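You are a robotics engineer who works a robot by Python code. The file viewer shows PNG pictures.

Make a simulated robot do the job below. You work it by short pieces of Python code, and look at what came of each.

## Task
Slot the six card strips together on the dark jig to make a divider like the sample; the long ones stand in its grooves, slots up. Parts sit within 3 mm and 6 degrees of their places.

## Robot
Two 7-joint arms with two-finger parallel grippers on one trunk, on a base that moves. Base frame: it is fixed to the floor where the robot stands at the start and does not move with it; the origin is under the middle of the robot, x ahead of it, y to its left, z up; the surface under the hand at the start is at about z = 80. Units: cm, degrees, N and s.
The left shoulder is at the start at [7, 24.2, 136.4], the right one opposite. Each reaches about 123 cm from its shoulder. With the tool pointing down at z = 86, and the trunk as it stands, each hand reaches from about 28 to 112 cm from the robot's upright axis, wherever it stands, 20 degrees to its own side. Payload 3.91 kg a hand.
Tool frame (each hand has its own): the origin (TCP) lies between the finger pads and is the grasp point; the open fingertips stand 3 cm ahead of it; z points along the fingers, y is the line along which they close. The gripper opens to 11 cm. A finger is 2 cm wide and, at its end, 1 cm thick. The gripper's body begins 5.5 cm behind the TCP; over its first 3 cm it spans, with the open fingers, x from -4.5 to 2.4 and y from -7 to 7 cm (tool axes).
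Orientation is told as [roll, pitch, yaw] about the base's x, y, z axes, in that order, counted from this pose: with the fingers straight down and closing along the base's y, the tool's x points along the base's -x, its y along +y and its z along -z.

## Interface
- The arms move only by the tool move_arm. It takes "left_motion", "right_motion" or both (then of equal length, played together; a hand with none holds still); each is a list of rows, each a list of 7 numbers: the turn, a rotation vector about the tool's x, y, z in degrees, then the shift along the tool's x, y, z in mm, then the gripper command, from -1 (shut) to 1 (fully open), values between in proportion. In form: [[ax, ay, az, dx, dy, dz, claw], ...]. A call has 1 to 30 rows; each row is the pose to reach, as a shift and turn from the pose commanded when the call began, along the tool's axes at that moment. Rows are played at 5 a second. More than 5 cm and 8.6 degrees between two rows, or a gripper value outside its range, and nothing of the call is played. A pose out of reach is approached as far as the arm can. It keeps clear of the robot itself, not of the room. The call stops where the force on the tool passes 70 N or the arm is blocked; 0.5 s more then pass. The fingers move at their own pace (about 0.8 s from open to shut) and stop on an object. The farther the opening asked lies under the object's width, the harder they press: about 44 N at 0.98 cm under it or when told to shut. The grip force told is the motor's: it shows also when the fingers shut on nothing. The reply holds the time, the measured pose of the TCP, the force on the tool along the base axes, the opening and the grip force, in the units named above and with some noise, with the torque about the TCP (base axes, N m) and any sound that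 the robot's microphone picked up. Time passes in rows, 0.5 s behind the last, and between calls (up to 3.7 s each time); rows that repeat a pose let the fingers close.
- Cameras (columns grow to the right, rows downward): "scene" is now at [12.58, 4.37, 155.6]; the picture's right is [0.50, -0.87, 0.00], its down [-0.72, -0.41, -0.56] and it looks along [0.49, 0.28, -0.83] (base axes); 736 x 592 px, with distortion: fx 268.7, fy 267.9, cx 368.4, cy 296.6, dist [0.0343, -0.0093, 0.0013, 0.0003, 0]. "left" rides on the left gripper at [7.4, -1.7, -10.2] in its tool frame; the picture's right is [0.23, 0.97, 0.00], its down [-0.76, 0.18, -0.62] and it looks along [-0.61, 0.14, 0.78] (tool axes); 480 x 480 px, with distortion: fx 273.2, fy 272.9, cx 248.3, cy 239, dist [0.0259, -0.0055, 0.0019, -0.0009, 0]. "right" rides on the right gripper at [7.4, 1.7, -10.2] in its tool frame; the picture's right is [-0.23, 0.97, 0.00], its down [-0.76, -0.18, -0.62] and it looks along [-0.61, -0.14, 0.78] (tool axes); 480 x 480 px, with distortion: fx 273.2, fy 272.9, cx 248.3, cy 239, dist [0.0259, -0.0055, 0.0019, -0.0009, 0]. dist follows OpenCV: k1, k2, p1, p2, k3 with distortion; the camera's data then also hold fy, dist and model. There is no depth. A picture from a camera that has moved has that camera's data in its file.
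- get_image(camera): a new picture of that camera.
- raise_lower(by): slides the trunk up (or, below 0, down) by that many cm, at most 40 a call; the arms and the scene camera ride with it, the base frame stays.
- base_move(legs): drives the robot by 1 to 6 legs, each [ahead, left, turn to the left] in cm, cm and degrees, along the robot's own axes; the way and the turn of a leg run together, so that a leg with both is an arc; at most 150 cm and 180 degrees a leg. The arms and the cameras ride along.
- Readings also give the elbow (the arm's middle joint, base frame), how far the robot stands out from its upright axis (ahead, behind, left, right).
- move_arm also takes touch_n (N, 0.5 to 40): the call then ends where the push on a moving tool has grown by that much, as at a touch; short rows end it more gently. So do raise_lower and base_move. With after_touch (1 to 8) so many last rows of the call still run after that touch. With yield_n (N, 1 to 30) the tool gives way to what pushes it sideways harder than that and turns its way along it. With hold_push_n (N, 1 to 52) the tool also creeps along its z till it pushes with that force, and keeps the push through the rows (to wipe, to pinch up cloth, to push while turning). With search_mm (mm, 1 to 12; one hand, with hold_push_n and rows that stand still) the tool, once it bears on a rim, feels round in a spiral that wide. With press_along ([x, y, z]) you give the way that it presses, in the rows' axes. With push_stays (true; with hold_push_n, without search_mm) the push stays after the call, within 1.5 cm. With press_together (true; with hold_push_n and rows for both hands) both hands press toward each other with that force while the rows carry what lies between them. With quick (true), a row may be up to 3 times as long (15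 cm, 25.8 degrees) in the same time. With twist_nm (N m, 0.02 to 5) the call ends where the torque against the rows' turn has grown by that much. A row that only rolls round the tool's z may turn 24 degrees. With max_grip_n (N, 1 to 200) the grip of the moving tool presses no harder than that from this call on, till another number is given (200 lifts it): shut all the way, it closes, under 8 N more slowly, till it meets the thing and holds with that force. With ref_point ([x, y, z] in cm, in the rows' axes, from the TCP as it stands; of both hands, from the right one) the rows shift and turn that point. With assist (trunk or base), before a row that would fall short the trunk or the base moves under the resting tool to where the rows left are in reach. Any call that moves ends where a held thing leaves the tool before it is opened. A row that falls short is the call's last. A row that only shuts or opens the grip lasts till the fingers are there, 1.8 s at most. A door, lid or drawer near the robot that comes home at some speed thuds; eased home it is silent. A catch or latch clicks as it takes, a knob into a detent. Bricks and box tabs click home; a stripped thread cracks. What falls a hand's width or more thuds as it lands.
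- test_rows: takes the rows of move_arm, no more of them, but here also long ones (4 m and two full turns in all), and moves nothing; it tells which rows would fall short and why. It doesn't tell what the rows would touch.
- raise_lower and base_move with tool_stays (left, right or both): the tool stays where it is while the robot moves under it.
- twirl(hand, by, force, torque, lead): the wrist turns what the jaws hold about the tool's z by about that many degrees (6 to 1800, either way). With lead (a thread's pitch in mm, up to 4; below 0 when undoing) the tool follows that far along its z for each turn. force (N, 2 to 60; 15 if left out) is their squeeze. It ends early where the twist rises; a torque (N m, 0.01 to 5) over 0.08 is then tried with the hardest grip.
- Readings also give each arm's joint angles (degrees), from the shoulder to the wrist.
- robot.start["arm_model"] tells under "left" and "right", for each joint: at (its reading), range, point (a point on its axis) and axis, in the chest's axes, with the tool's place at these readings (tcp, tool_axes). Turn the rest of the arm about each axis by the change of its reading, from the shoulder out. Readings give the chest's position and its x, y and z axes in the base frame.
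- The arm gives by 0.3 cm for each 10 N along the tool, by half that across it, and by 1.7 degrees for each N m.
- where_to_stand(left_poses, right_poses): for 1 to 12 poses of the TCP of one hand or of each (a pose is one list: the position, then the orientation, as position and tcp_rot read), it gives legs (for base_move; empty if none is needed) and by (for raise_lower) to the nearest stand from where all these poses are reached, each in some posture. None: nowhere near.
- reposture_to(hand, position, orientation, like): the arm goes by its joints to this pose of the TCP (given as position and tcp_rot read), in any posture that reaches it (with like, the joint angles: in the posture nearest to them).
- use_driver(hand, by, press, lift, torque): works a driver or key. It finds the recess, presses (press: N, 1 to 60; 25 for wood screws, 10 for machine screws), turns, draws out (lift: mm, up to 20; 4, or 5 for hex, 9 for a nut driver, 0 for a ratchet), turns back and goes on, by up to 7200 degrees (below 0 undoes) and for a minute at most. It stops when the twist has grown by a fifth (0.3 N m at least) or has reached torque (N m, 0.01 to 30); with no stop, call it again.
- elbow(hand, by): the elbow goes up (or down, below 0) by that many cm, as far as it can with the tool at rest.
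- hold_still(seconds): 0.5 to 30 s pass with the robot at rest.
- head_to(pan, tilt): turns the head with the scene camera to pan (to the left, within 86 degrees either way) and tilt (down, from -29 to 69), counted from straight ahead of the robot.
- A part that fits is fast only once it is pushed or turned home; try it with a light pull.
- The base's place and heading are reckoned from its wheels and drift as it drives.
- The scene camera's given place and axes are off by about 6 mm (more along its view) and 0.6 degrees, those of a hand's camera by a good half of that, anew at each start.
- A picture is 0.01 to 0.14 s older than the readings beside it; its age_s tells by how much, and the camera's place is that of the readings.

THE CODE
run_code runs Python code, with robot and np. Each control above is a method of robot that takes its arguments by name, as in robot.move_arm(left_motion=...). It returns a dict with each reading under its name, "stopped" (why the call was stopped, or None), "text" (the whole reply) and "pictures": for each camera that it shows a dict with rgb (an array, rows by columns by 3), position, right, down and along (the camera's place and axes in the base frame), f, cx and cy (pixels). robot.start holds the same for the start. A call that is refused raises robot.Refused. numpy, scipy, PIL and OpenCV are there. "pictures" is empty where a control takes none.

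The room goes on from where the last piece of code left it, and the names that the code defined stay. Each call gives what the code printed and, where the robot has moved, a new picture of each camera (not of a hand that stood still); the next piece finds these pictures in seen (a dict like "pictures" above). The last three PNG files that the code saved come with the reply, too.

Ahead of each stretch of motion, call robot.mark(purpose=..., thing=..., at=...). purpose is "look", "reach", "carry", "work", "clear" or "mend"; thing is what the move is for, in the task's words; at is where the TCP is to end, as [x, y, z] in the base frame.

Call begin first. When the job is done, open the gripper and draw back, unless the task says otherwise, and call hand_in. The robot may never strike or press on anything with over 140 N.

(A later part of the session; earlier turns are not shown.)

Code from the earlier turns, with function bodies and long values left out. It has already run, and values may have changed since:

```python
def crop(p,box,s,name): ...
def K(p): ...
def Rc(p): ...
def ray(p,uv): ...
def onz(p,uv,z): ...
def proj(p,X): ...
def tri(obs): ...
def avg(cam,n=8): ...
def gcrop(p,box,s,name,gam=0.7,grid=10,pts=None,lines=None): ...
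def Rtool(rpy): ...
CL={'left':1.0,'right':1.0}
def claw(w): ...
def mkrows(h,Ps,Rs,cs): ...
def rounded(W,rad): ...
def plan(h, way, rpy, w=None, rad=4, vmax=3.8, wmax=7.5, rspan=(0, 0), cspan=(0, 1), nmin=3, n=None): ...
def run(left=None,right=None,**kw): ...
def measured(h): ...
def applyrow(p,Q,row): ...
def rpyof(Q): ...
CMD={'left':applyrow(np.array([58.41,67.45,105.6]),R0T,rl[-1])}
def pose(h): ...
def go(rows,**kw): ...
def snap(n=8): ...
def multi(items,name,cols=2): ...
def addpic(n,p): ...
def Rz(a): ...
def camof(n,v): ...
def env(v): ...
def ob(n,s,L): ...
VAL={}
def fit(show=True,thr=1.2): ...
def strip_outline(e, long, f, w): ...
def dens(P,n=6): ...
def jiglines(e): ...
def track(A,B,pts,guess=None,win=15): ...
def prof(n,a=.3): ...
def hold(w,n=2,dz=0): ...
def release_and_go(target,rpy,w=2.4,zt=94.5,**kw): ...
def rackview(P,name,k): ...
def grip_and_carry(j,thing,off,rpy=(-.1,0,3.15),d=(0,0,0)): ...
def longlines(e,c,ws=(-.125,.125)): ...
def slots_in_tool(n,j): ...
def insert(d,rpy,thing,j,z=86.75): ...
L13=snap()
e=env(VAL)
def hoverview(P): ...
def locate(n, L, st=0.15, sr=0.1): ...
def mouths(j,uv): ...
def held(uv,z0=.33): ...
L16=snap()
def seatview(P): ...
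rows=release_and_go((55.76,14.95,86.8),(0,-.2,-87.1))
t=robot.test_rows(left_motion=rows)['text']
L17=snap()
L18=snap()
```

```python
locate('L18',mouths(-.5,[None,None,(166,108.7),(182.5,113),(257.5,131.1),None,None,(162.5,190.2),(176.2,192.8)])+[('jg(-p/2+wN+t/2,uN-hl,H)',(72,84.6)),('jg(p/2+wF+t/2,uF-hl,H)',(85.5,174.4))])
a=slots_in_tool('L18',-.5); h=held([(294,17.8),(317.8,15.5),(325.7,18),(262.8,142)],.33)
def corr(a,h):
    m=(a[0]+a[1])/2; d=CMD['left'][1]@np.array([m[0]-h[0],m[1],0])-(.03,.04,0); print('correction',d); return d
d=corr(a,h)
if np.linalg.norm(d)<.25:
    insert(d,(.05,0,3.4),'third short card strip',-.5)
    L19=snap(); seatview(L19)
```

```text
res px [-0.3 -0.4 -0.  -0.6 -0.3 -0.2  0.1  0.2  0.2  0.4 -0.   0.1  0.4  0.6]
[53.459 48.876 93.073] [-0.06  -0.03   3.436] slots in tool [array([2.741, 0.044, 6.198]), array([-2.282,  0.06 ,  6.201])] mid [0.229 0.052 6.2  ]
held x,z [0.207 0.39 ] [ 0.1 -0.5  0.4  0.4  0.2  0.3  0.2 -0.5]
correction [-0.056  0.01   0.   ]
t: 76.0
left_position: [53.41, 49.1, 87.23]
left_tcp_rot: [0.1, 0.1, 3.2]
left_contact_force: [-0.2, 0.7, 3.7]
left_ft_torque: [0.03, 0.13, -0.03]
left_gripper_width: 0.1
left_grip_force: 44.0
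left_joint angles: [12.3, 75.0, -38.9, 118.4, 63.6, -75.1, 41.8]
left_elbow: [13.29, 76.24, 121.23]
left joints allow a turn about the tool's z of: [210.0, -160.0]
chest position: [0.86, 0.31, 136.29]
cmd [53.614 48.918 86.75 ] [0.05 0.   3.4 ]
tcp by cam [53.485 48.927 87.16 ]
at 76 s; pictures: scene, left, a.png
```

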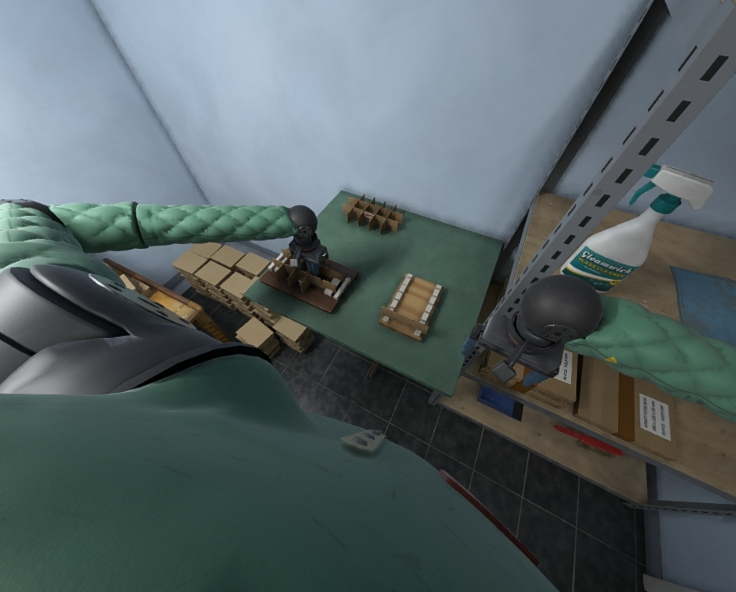

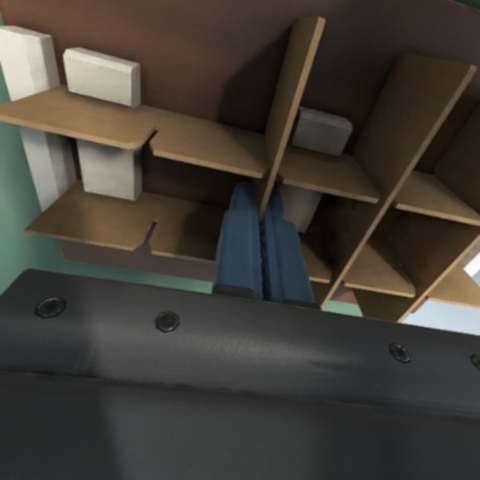

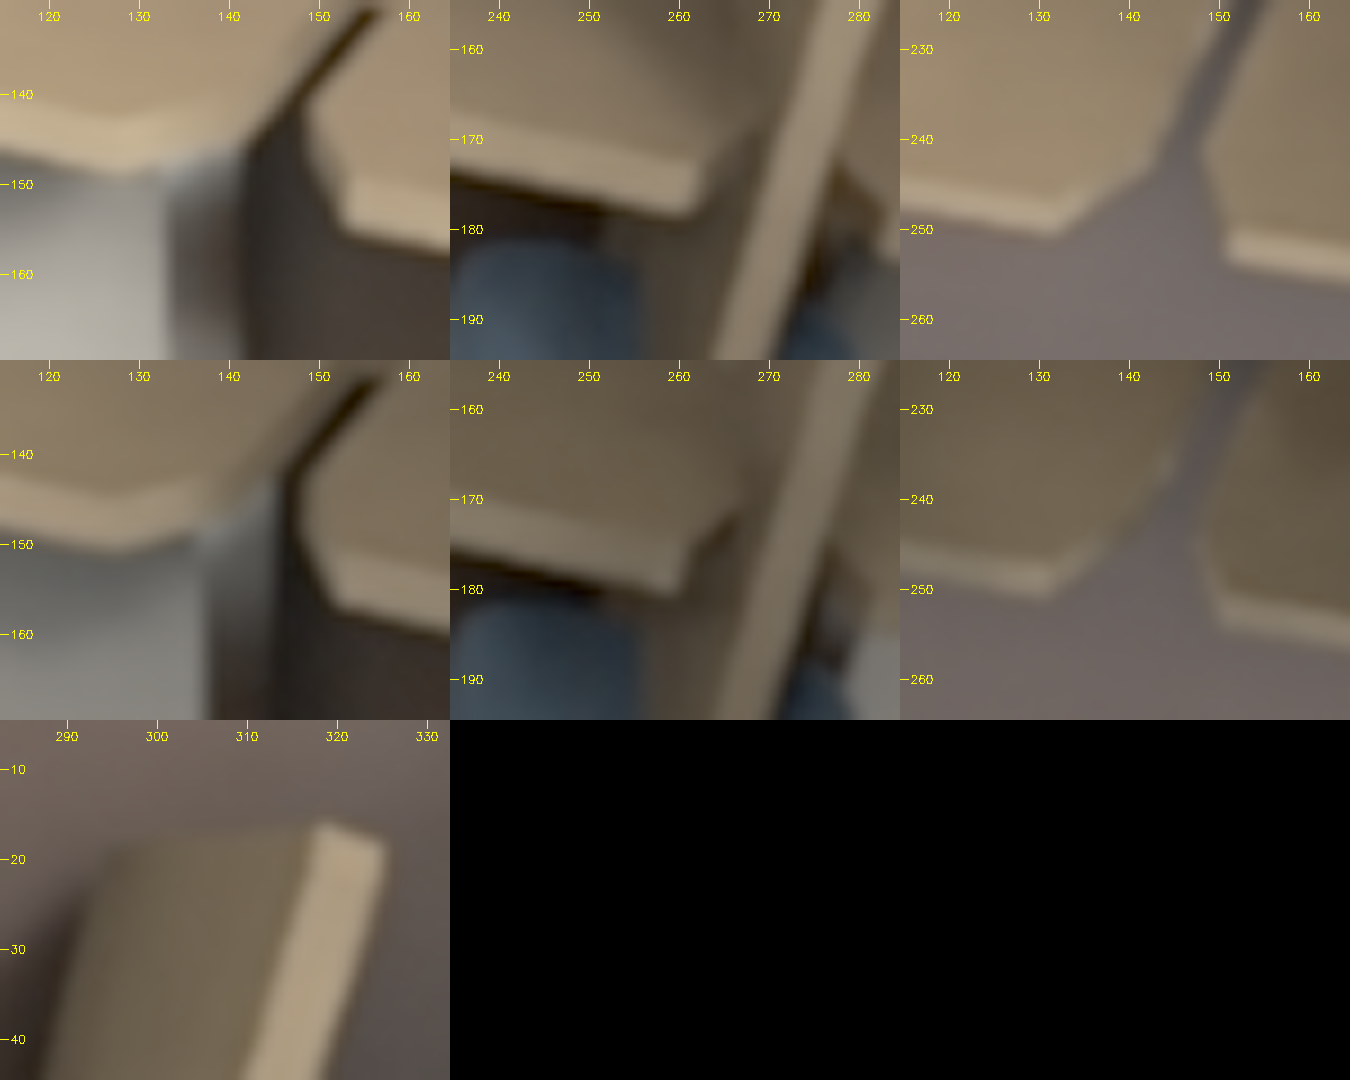

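```python
rows=release_and_go((52.34,14.85,86.8),(0,-.2,-87.1))
t=robot.test_rows(left_motion=rows)['text']; print(len(rows),t)
robot.mark(purpose='reach',thing='fourth short card strip',at=[52.2,14.75,87.0])
go(rows); L20=snap(); rackview(L20,'L20',1)
```

```text
27 every row is in reach
t: 81.6
left_position: [52.17, 14.85, 86.93]
left_tcp_rot: [0.1, -0.4, -86.9]
left_contact_force: [0.3, -1.0, 0.0]
left_ft_torque: [0.03, 0.02, 0.01]
left_gripper_width: 2.41
left_grip_force: 0.0
left_joint angles: [32.2, 45.0, -62.2, 125.6, 48.7, -96.4, -19.1]
left_elbow: [30.18, 60.15, 103.07]
left joints allow a turn about the tool's z of: [170.0, -210.0]
chest position: [1.07, -0.01, 136.21]
cmd [52.34 14.85 86.8 ] [  0.   -0.2 -87.1]
tcp by cam [52.319 14.923 86.945]
[52.212 14.894 86.925] [  0.073  -0.312 -87.114] strip in tool (by readings) [-0.132 -0.065  0.285]
at 82 s; pictures: scene, left, a.png
```

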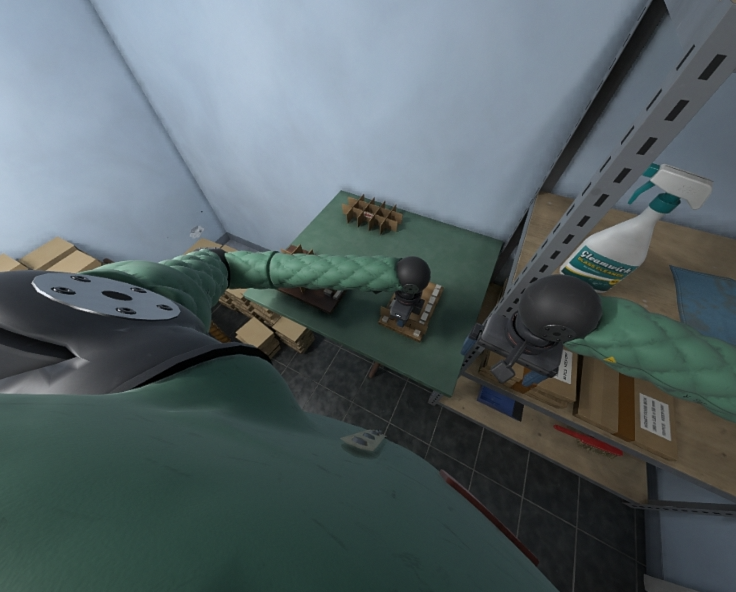

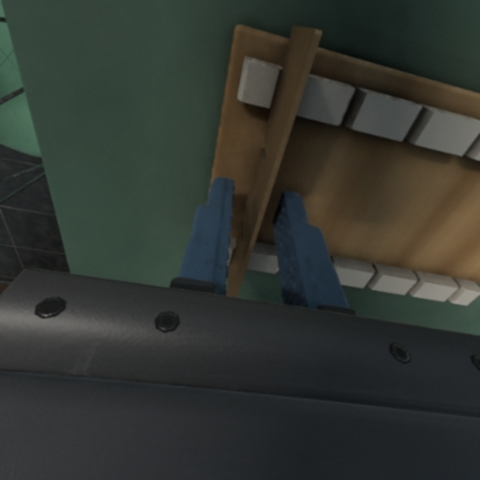

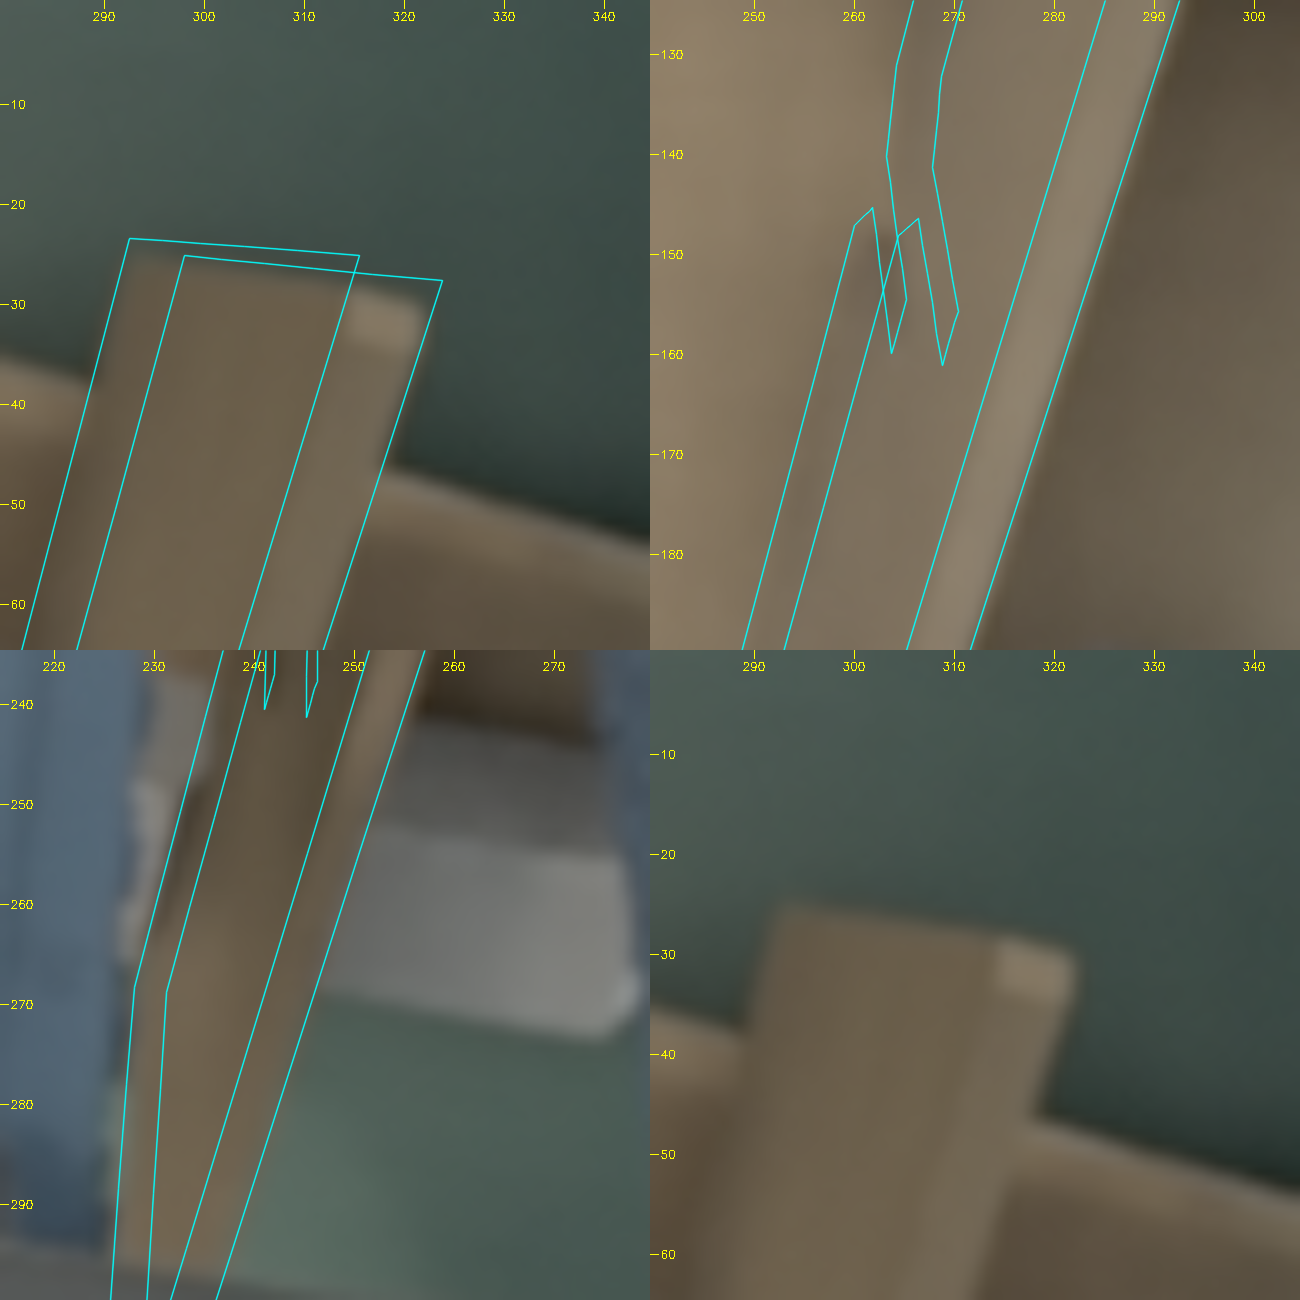

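```python
grip_and_carry(-1.5,'fourth short card strip',np.array([.14,0,0]),rpy=(.05,0,3.4))
L21=snap(); addpic('L21',L21); hoverview(L21); gcrop(L21,(150,40,300,210),7,'b.png',gam=.55)
```

```text
t: 82.6
left_position: [52.18, 14.84, 86.9]
left_tcp_rot: [0.0, -0.4, -86.9]
left_contact_force: [0.1, 0.1, 0.0]
left_mean force: [-0.09, 0.06, -0.07]
left_ft_torque: [0.01, 0.0, -0.03]
left_gripper_width: 0.14
left_grip_force: 43.6
left_joint angles: [32.2, 45.0, -62.2, 125.5, 48.7, -96.3, -19.1]
left_elbow: [30.18, 60.15, 103.07]
left joints allow a turn about the tool's z of: [170.0, -210.0]
chest position: [1.07, -0.02, 136.2]
cmd [52.34 14.85 86.8 ] [  0.   -0.2 -87.1]
25 every row is in reach
t: 88.1
left_position: [53.37, 43.81, 93.12]
left_tcp_rot: [0.0, 0.1, 3.6]
left_contact_force: [-0.1, 0.4, 0.3]
left_ft_torque: [-0.01, 0.03, -0.02]
left_gripper_width: 0.14
left_grip_force: 43.7
left_joint angles: [13.3, 72.2, -33.8, 124.6, 64.1, -84.3, 46.7]
left_elbow: [14.51, 75.14, 118.97]
left joints allow a turn about the tool's z of: [220.0, -150.0]
chest position: [0.82, 0.3, 136.31]
cmd [53.643 43.902 92.8  ] [0.05 0.   3.4 ]
tcp by cam [53.441 43.9   92.997]
at 88 s; pictures: scene, left, a.png, b.png
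```

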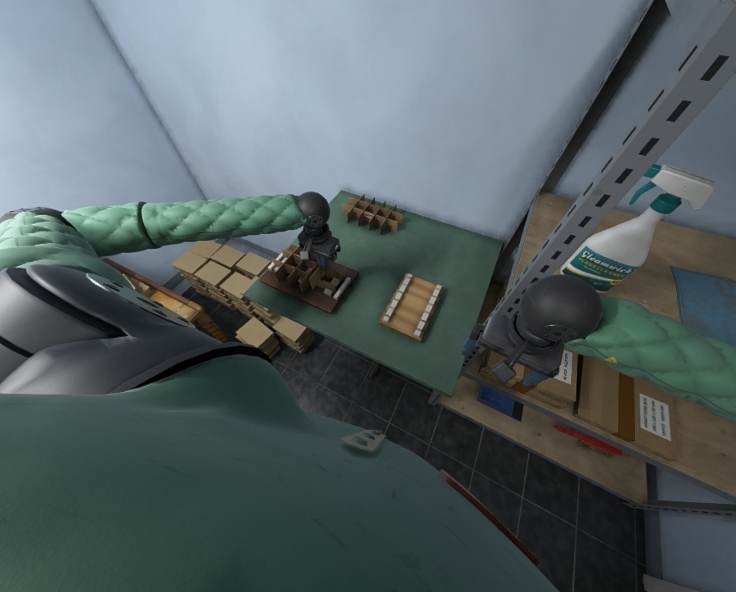

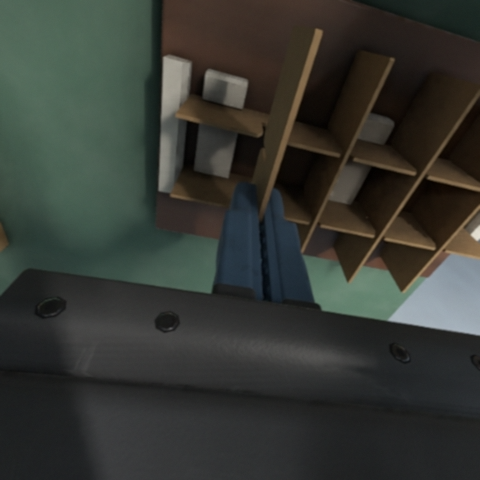

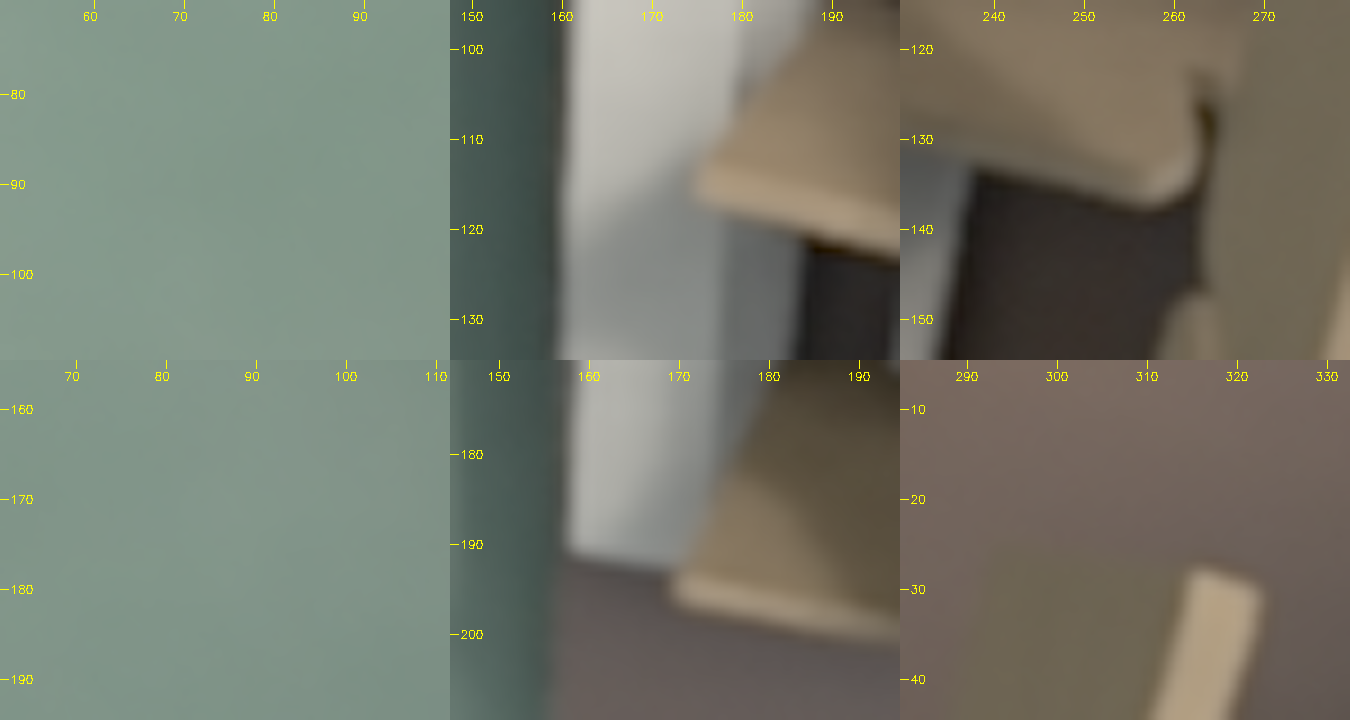

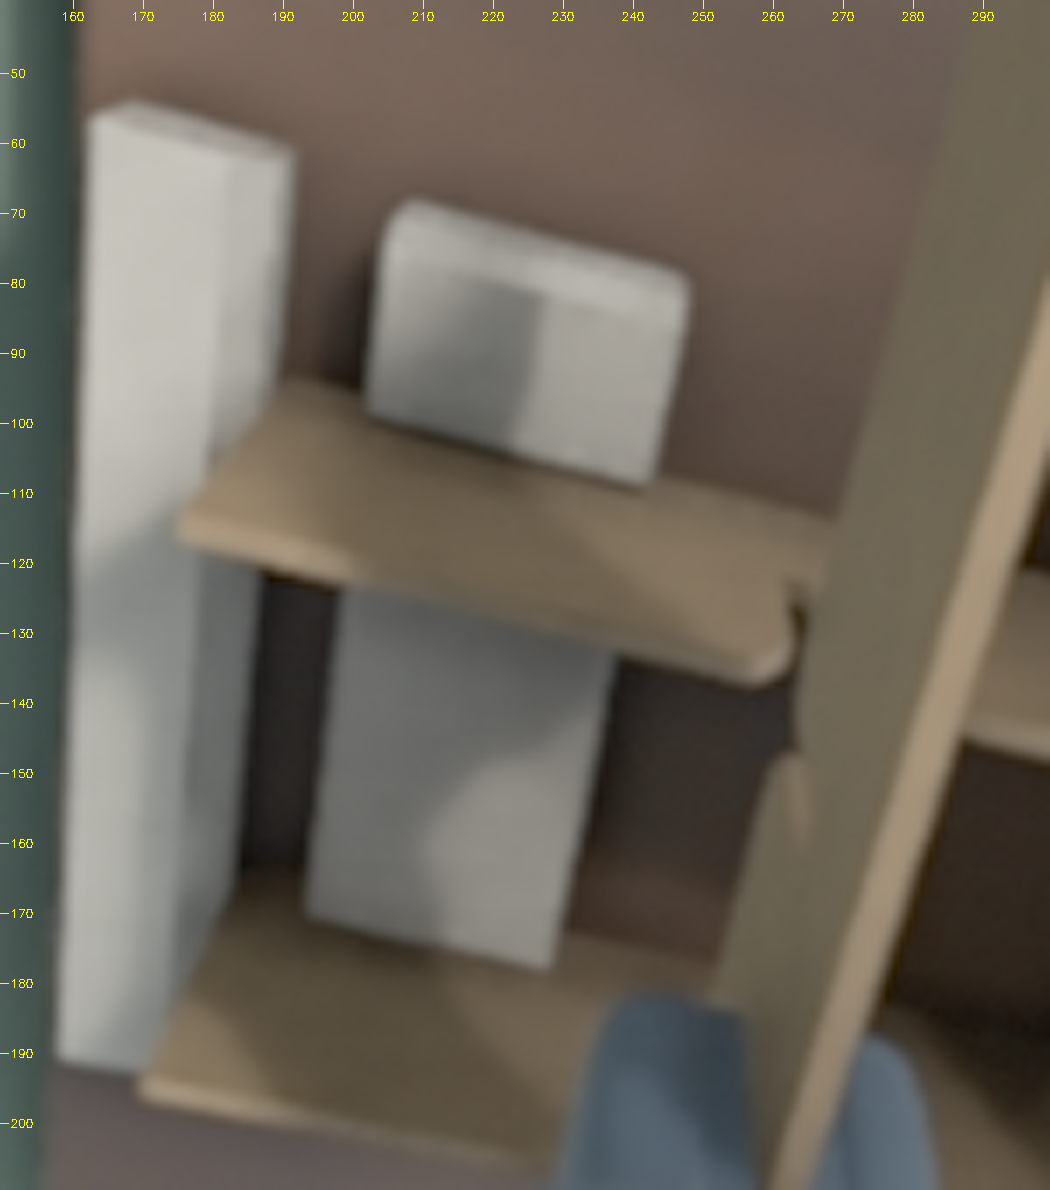

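```python
locate('L21',mouths(-1.5,[None,None,None,None,(257.3,137.9)])+[('jg(-p/2+wN+t/2,uN-hl,H)',(174.5,116.9)),('jg(p/2+wF+t/2,uF-hl,H)',(169,196.5)),('jg(p/2-g-cw,-D+hw,hb)',(228.3,178.3)),('jg(p/2-g-cw,-D-hw,hb)',(193,170.7)),('jg(-p/2-g-cw,-D+hw,hb)',(242.6,109.3)),('jg(-p/2-g-cw,-D-hw,hb)',(201.5,98.6))])
a=slots_in_tool('L21',-1.5); h=held([(292.5,25),(315,27.3),(323,29.8),(262,146.8)],.3)
d=corr(a,h)
if np.linalg.norm(d)<.25:
    insert(d,(.05,0,3.35),'fourth short card strip',-1.5,z=86.68)
    L22=snap(); seatview(L22)
```

```text
res px [-0.9 -0.2 -0.5  0.6  0.3  0.6  0.  -0.2  0.5 -0.2  0.1 -0.3  0.5 -0.2]
[53.424 43.798 92.995] [-0.038  0.153  3.534] slots in tool [array([2.39 , 0.088, 6.127]), array([-2.633,  0.095,  6.114])] mid [-0.122  0.091  6.121]
held x,z [-0.051  0.31 ] [-0.2 -0.1  0.3  0.1 -0.2 -0.1 -0.2  0.1]
correction [0.035 0.055 0.   ]
t: 91.7
left_position: [53.48, 43.98, 87.13]
left_tcp_rot: [0.0, -0.3, 3.6]
left_contact_force: [-3.1, 0.1, 6.5]
left_ft_torque: [0.01, -0.18, 0.01]
left_gripper_width: 0.14
left_grip_force: 44.0
left_joint angles: [11.1, 69.4, -36.1, 120.8, 59.4, -80.7, 45.3]
left_elbow: [13.89, 73.98, 116.11]
left joints allow a turn about the tool's z of: [220.0, -160.0]
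chest position: [0.78, 0.28, 136.36]
cmd [53.678 43.958 86.68 ] [0.05 0.   3.35]
tcp by cam [53.522 43.905 87.139]
at 92 s; pictures: scene, left, a.png
```

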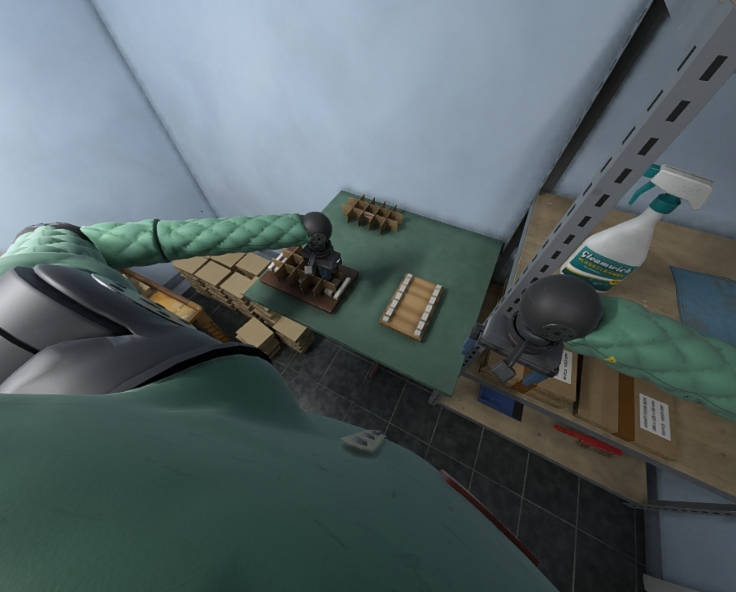

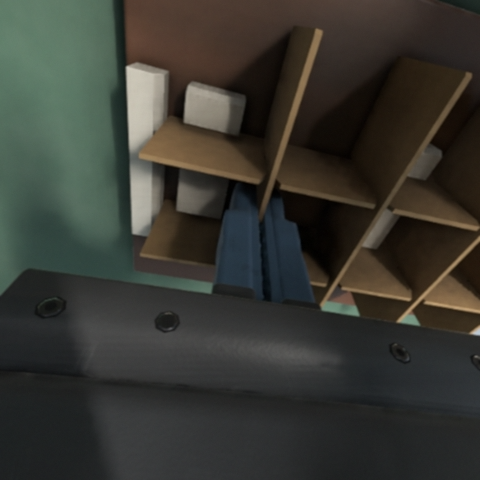

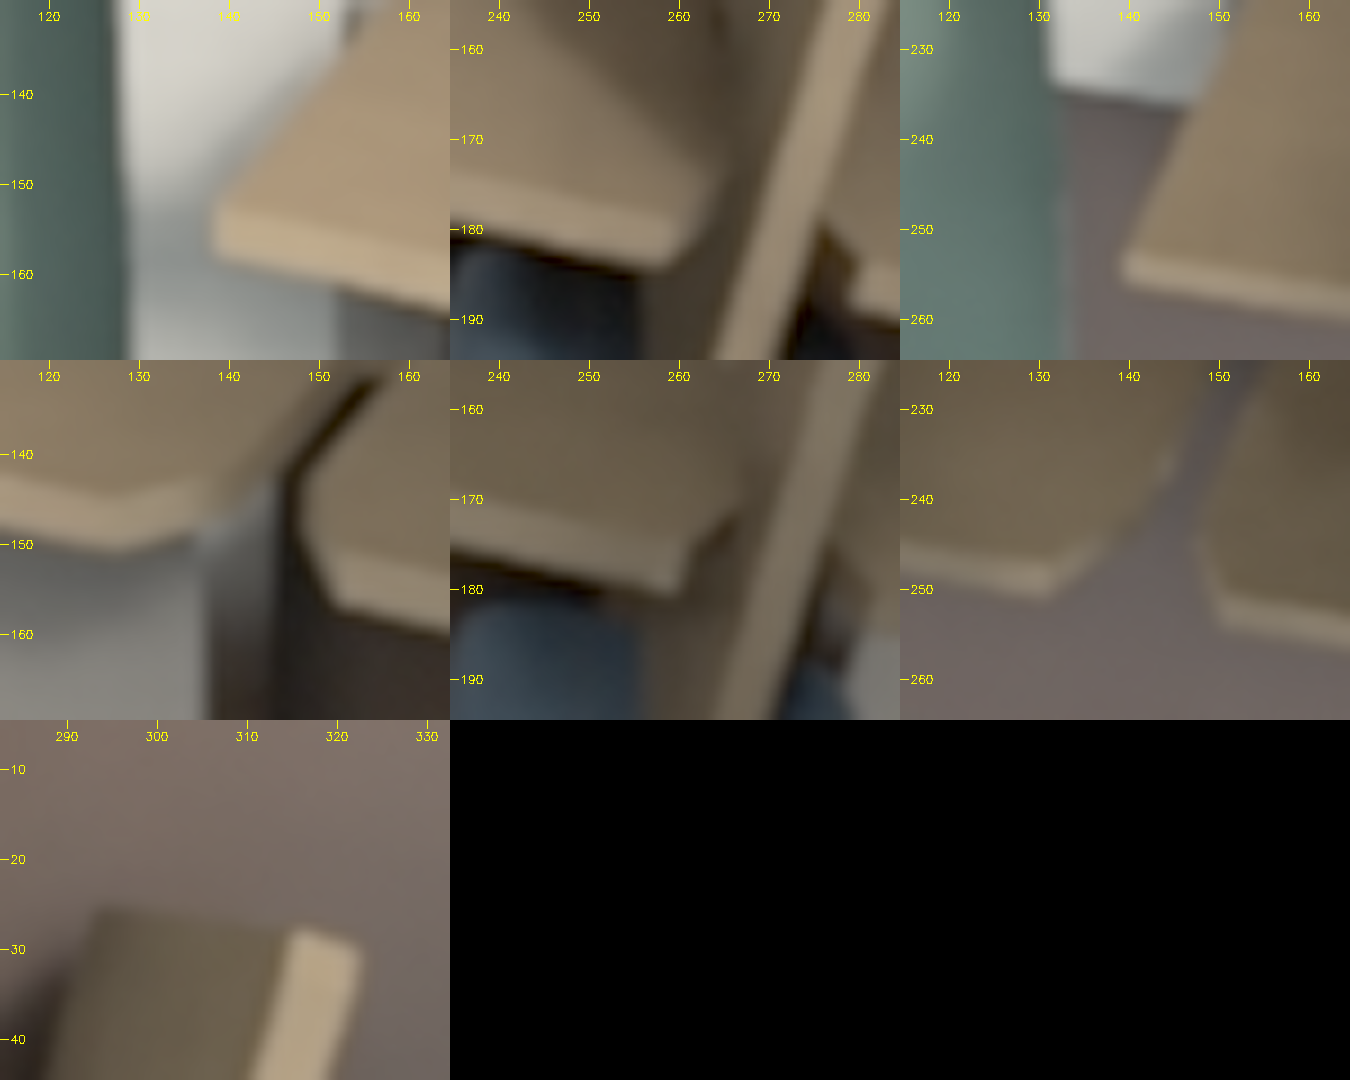

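```python
pre=hold(2.4,3,.4); c0=CL['left']; CL['left']=claw(2.4); p,Q=CMD['left']; CMD['left']=(p+(0,0,.4),Q)
rows=plan('left',[(p[0],p[1],95),(50,50,104)],None,w=11,rad=4,vmax=3.2,cspan=(.3,1))
CMD['left']=(p,Q); CL['left']=c0
for r_ in rows: r_[3:6]=[float(a+b) for a,b in zip(r_[3:6],pre[-1][3:6])]; r_[6]=min(r_[6],1.)
robot.mark(purpose='clear',thing='card divider',at=[50,50,104])
go(pre+rows); L23=snap(); addpic('L23',L23); S23=avg('scene')
c=camof('L23',VAL); H=e['H'];p_=e['p']
tl=[dens([e['jg'](s*p_/2,-e['hl'],H),e['jg'](s*p_/2,e['hl'],H)],20) for s in(-1,1)]+[dens([e['jg'](-e['hs'],j*p_,0),e['jg'](-e['hs'],j*p_,H),e['jg'](e['hs'],j*p_,H),e['jg'](e['hs'],j*p_,0)],12) for j in(-1.5,-.5,.5,1.5)]
gcrop(L23,(110,0,480,230),4,'a.png',grid=20,gam=.55,lines=[proj(c,l) for l in tl])
gcrop(L23,(110,0,480,230),4,'b.png',grid=20,gam=.55)
gcrop(S23,(245,180,465,350),6,'c.png',grid=20)
```

```text
t: 95.3
left_position: [49.6, 49.94, 104.15]
left_tcp_rot: [0.1, -0.1, 3.4]
left_contact_force: [0.0, -0.3, -0.2]
left_ft_torque: [0.0, -0.01, 0.02]
left_gripper_width: 10.83
left_grip_force: 0.0
left_joint angles: [10.8, 92.0, -28.7, 130.3, 79.4, -75.0, 44.4]
left_elbow: [10.37, 78.35, 137.23]
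left joints allow a turn about the tool's z of: [210.0, -120.0]
chest position: [0.79, 0.32, 136.28]
cmd [ 50.  50. 104.] [0.05 0.   3.35]
tcp by cam [ 49.803  49.955 104.066]
at 95 s; pictures: scene, left, a.png, b.png, c.png
```

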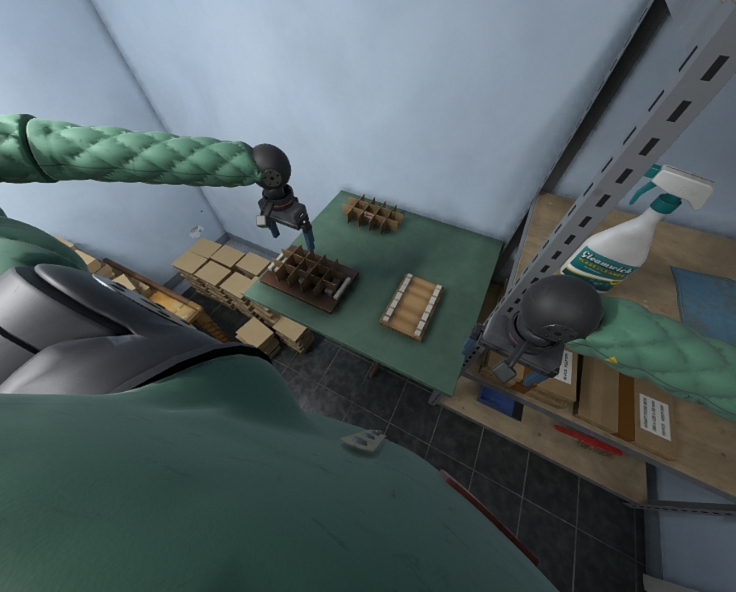

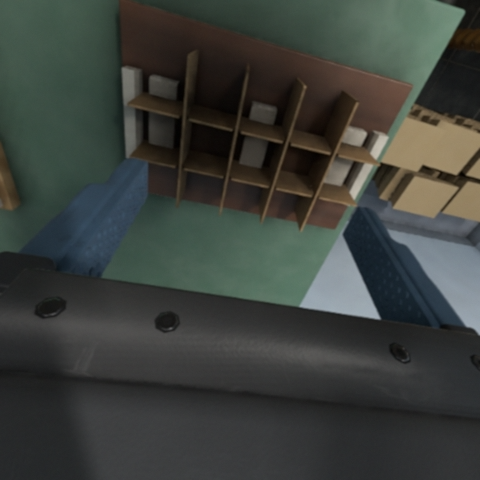

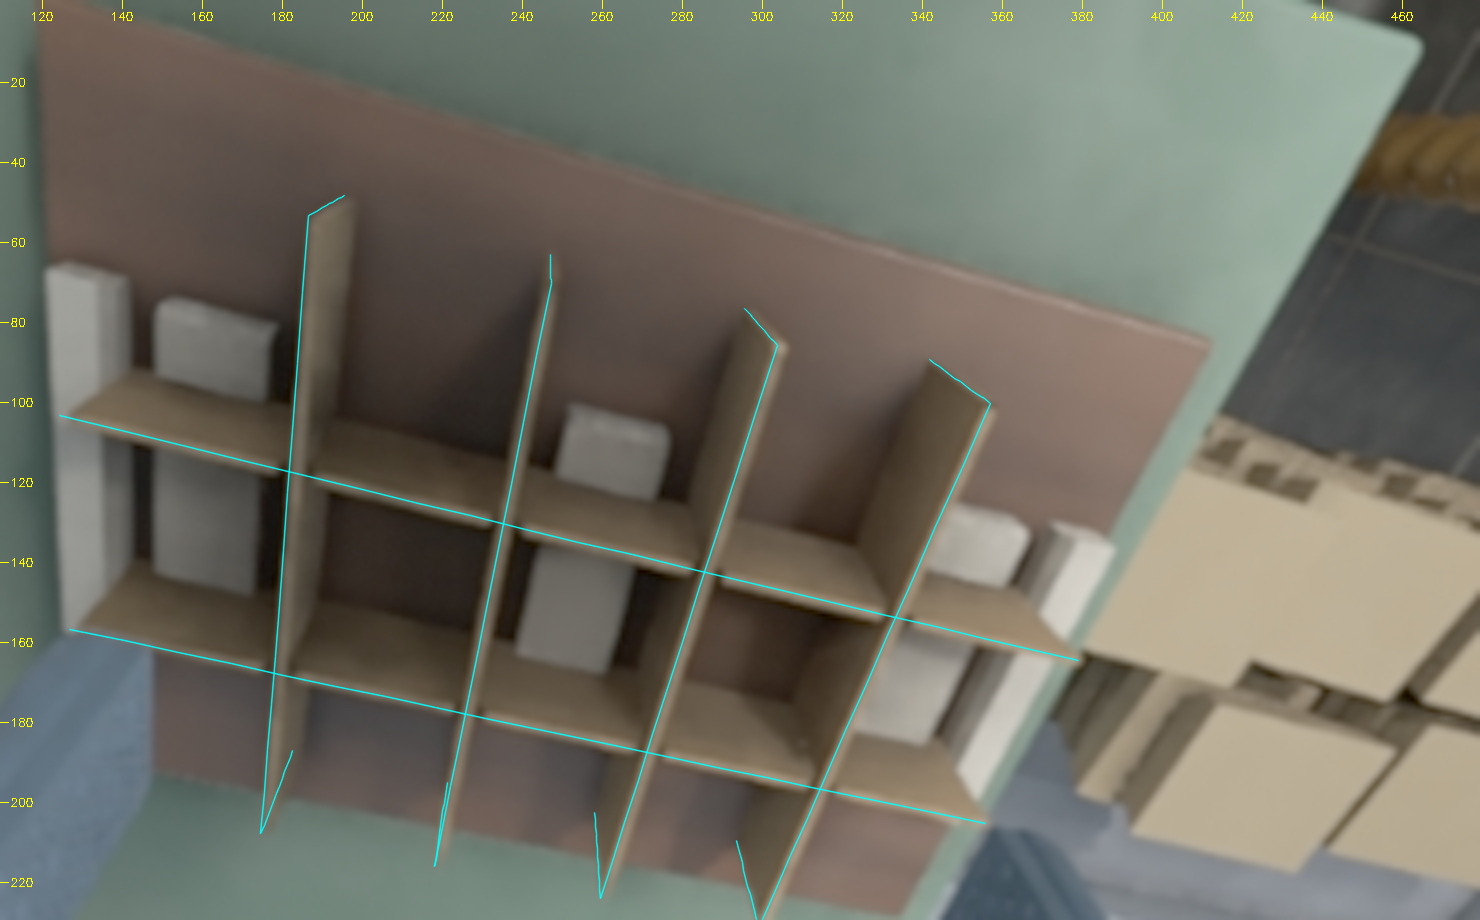

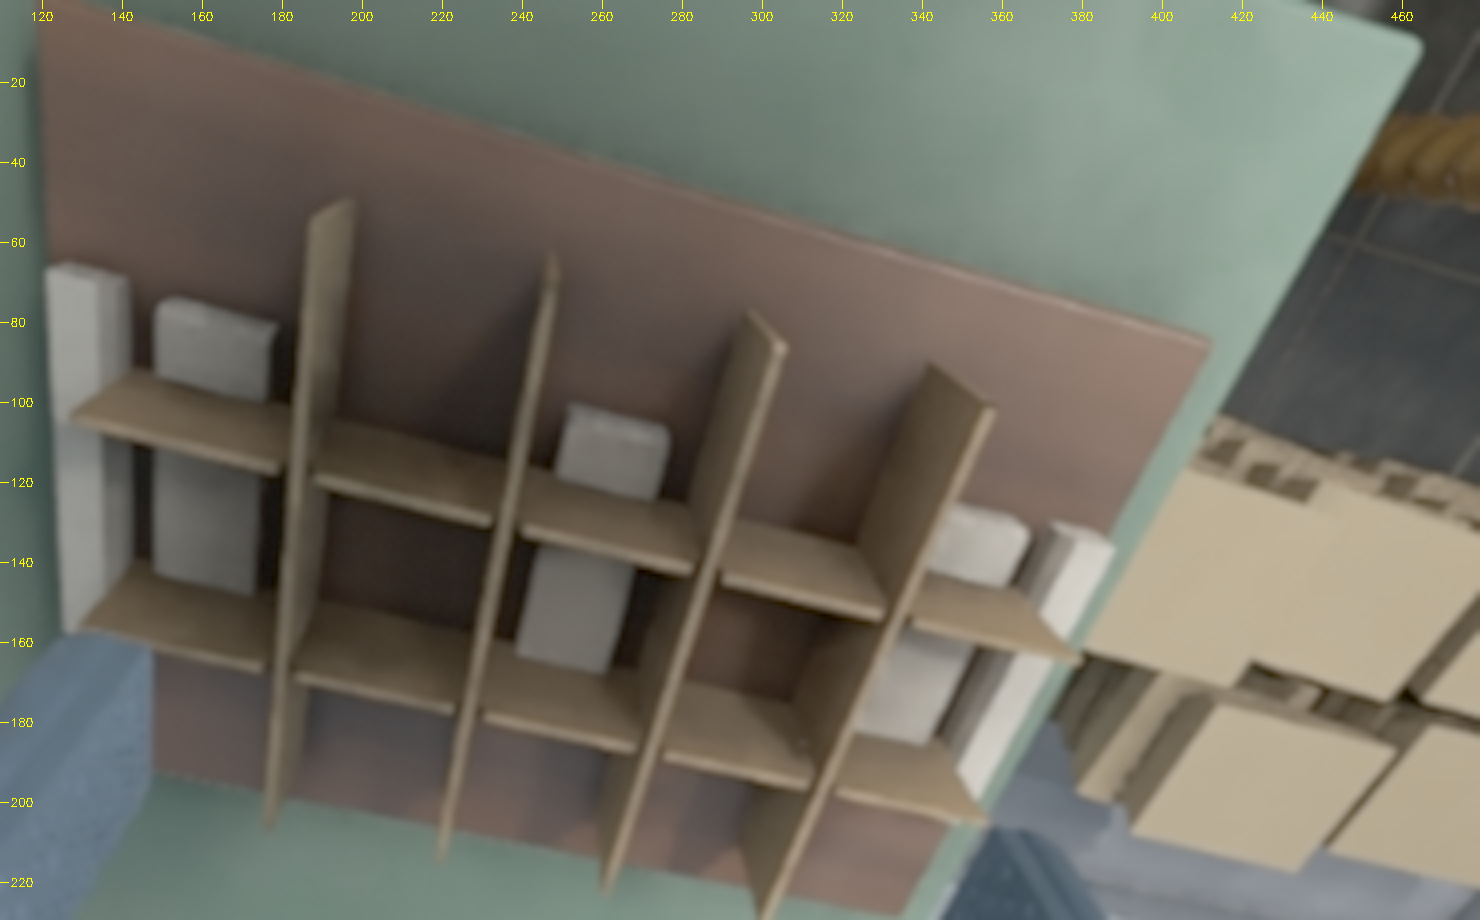

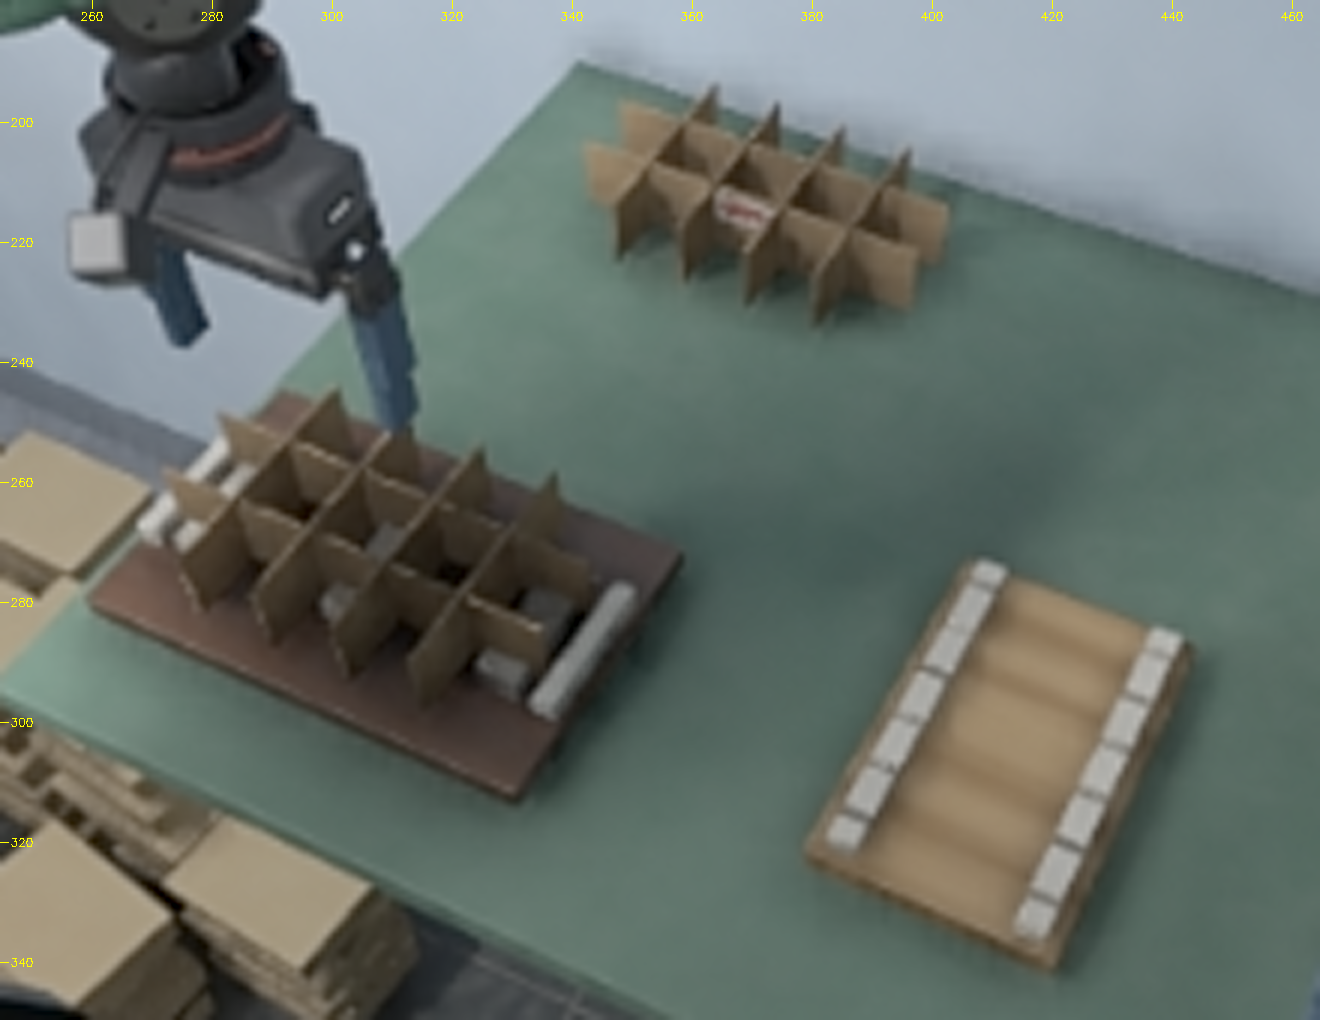

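```python
locate('L23',[('jg(-as_,-Bo,hst)',(121,66.3)),('jg(as_,-Bo,hst)',(125.3,157.7)),('jg(-as_,Bo,hst)',(388.5,136.5)),('jg(-A,B)',(412.7,85.3)),('jg(A,B)',(334.7,228.5)),('jg(p/2-g-cw,-hw,hb)',(238.3,163.3)),('jg(p/2-g-cw,hw,hb)',(261.5,167.8)),('jg(p/2-g-cw,-D+hw,hb)',(172.7,148.3)),('jg(p/2-g-cw,D+hw,hb)',(340.7,185.7))])
c=camof('L23',VAL); zt=e['zp']+e['H']; hs,hl=e['hs'],e['hl']
for (a,b),uv in [((-p_/2,-hl),(126.7,103)),((-p_/2,hl),(380,164.3)),((p_/2,-hl),(129,156)),((p_/2,hl),(356.5,204.8)),((-hs,-1.5*p_),(188,53.8)),((hs,-1.5*p_),(176.7,207)),((-hs,-.5*p_),(248,70)),((hs,-.5*p_),(219.8,215)),((-hs,.5*p_),(305,85.5)),((hs,.5*p_),(261,223)),((-hs,1.5*p_),(357.7,101)),((hs,1.5*p_),(300.5,230))]:
    print(round(a,1),round(b,1),'off by mm',((onz(c,uv,zt)[0]-e['jg'](a,b,e['H']))*10)[:2].round(1))
```

```text
res px [-0.1  0.1  0.2 -0.1  0.3 -0.4 -0.2  0.  -0.1  0.5  0.4 -0.2 -0.7  0.2 -0.1 -0.   0.2  0. ]
-2.5 -12.6 off by mm [-0.1  1.1]
-2.5 12.6 off by mm [0.1 0.8]
2.5 -12.6 off by mm [-0.4  1.3]
2.5 12.6 off by mm [-0.   0.2]
-7.5 -7.5 off by mm [0.7 0.4]
7.5 -7.5 off by mm [-0.6  1.4]
-7.5 -2.5 off by mm [0.2 0. ]
7.5 -2.5 off by mm [-0.9  1. ]
-7.5 2.5 off by mm [0.  0.5]
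7.5 2.5 off by mm [-0.8  0.9]
-7.5 7.5 off by mm [0.9 0.6]
7.5 7.5 off by mm [-1.6  0.6]
at 95 s; pictures: none, as the robot has not moved
```

Request:
hand_in()

```text
Handed in.
```

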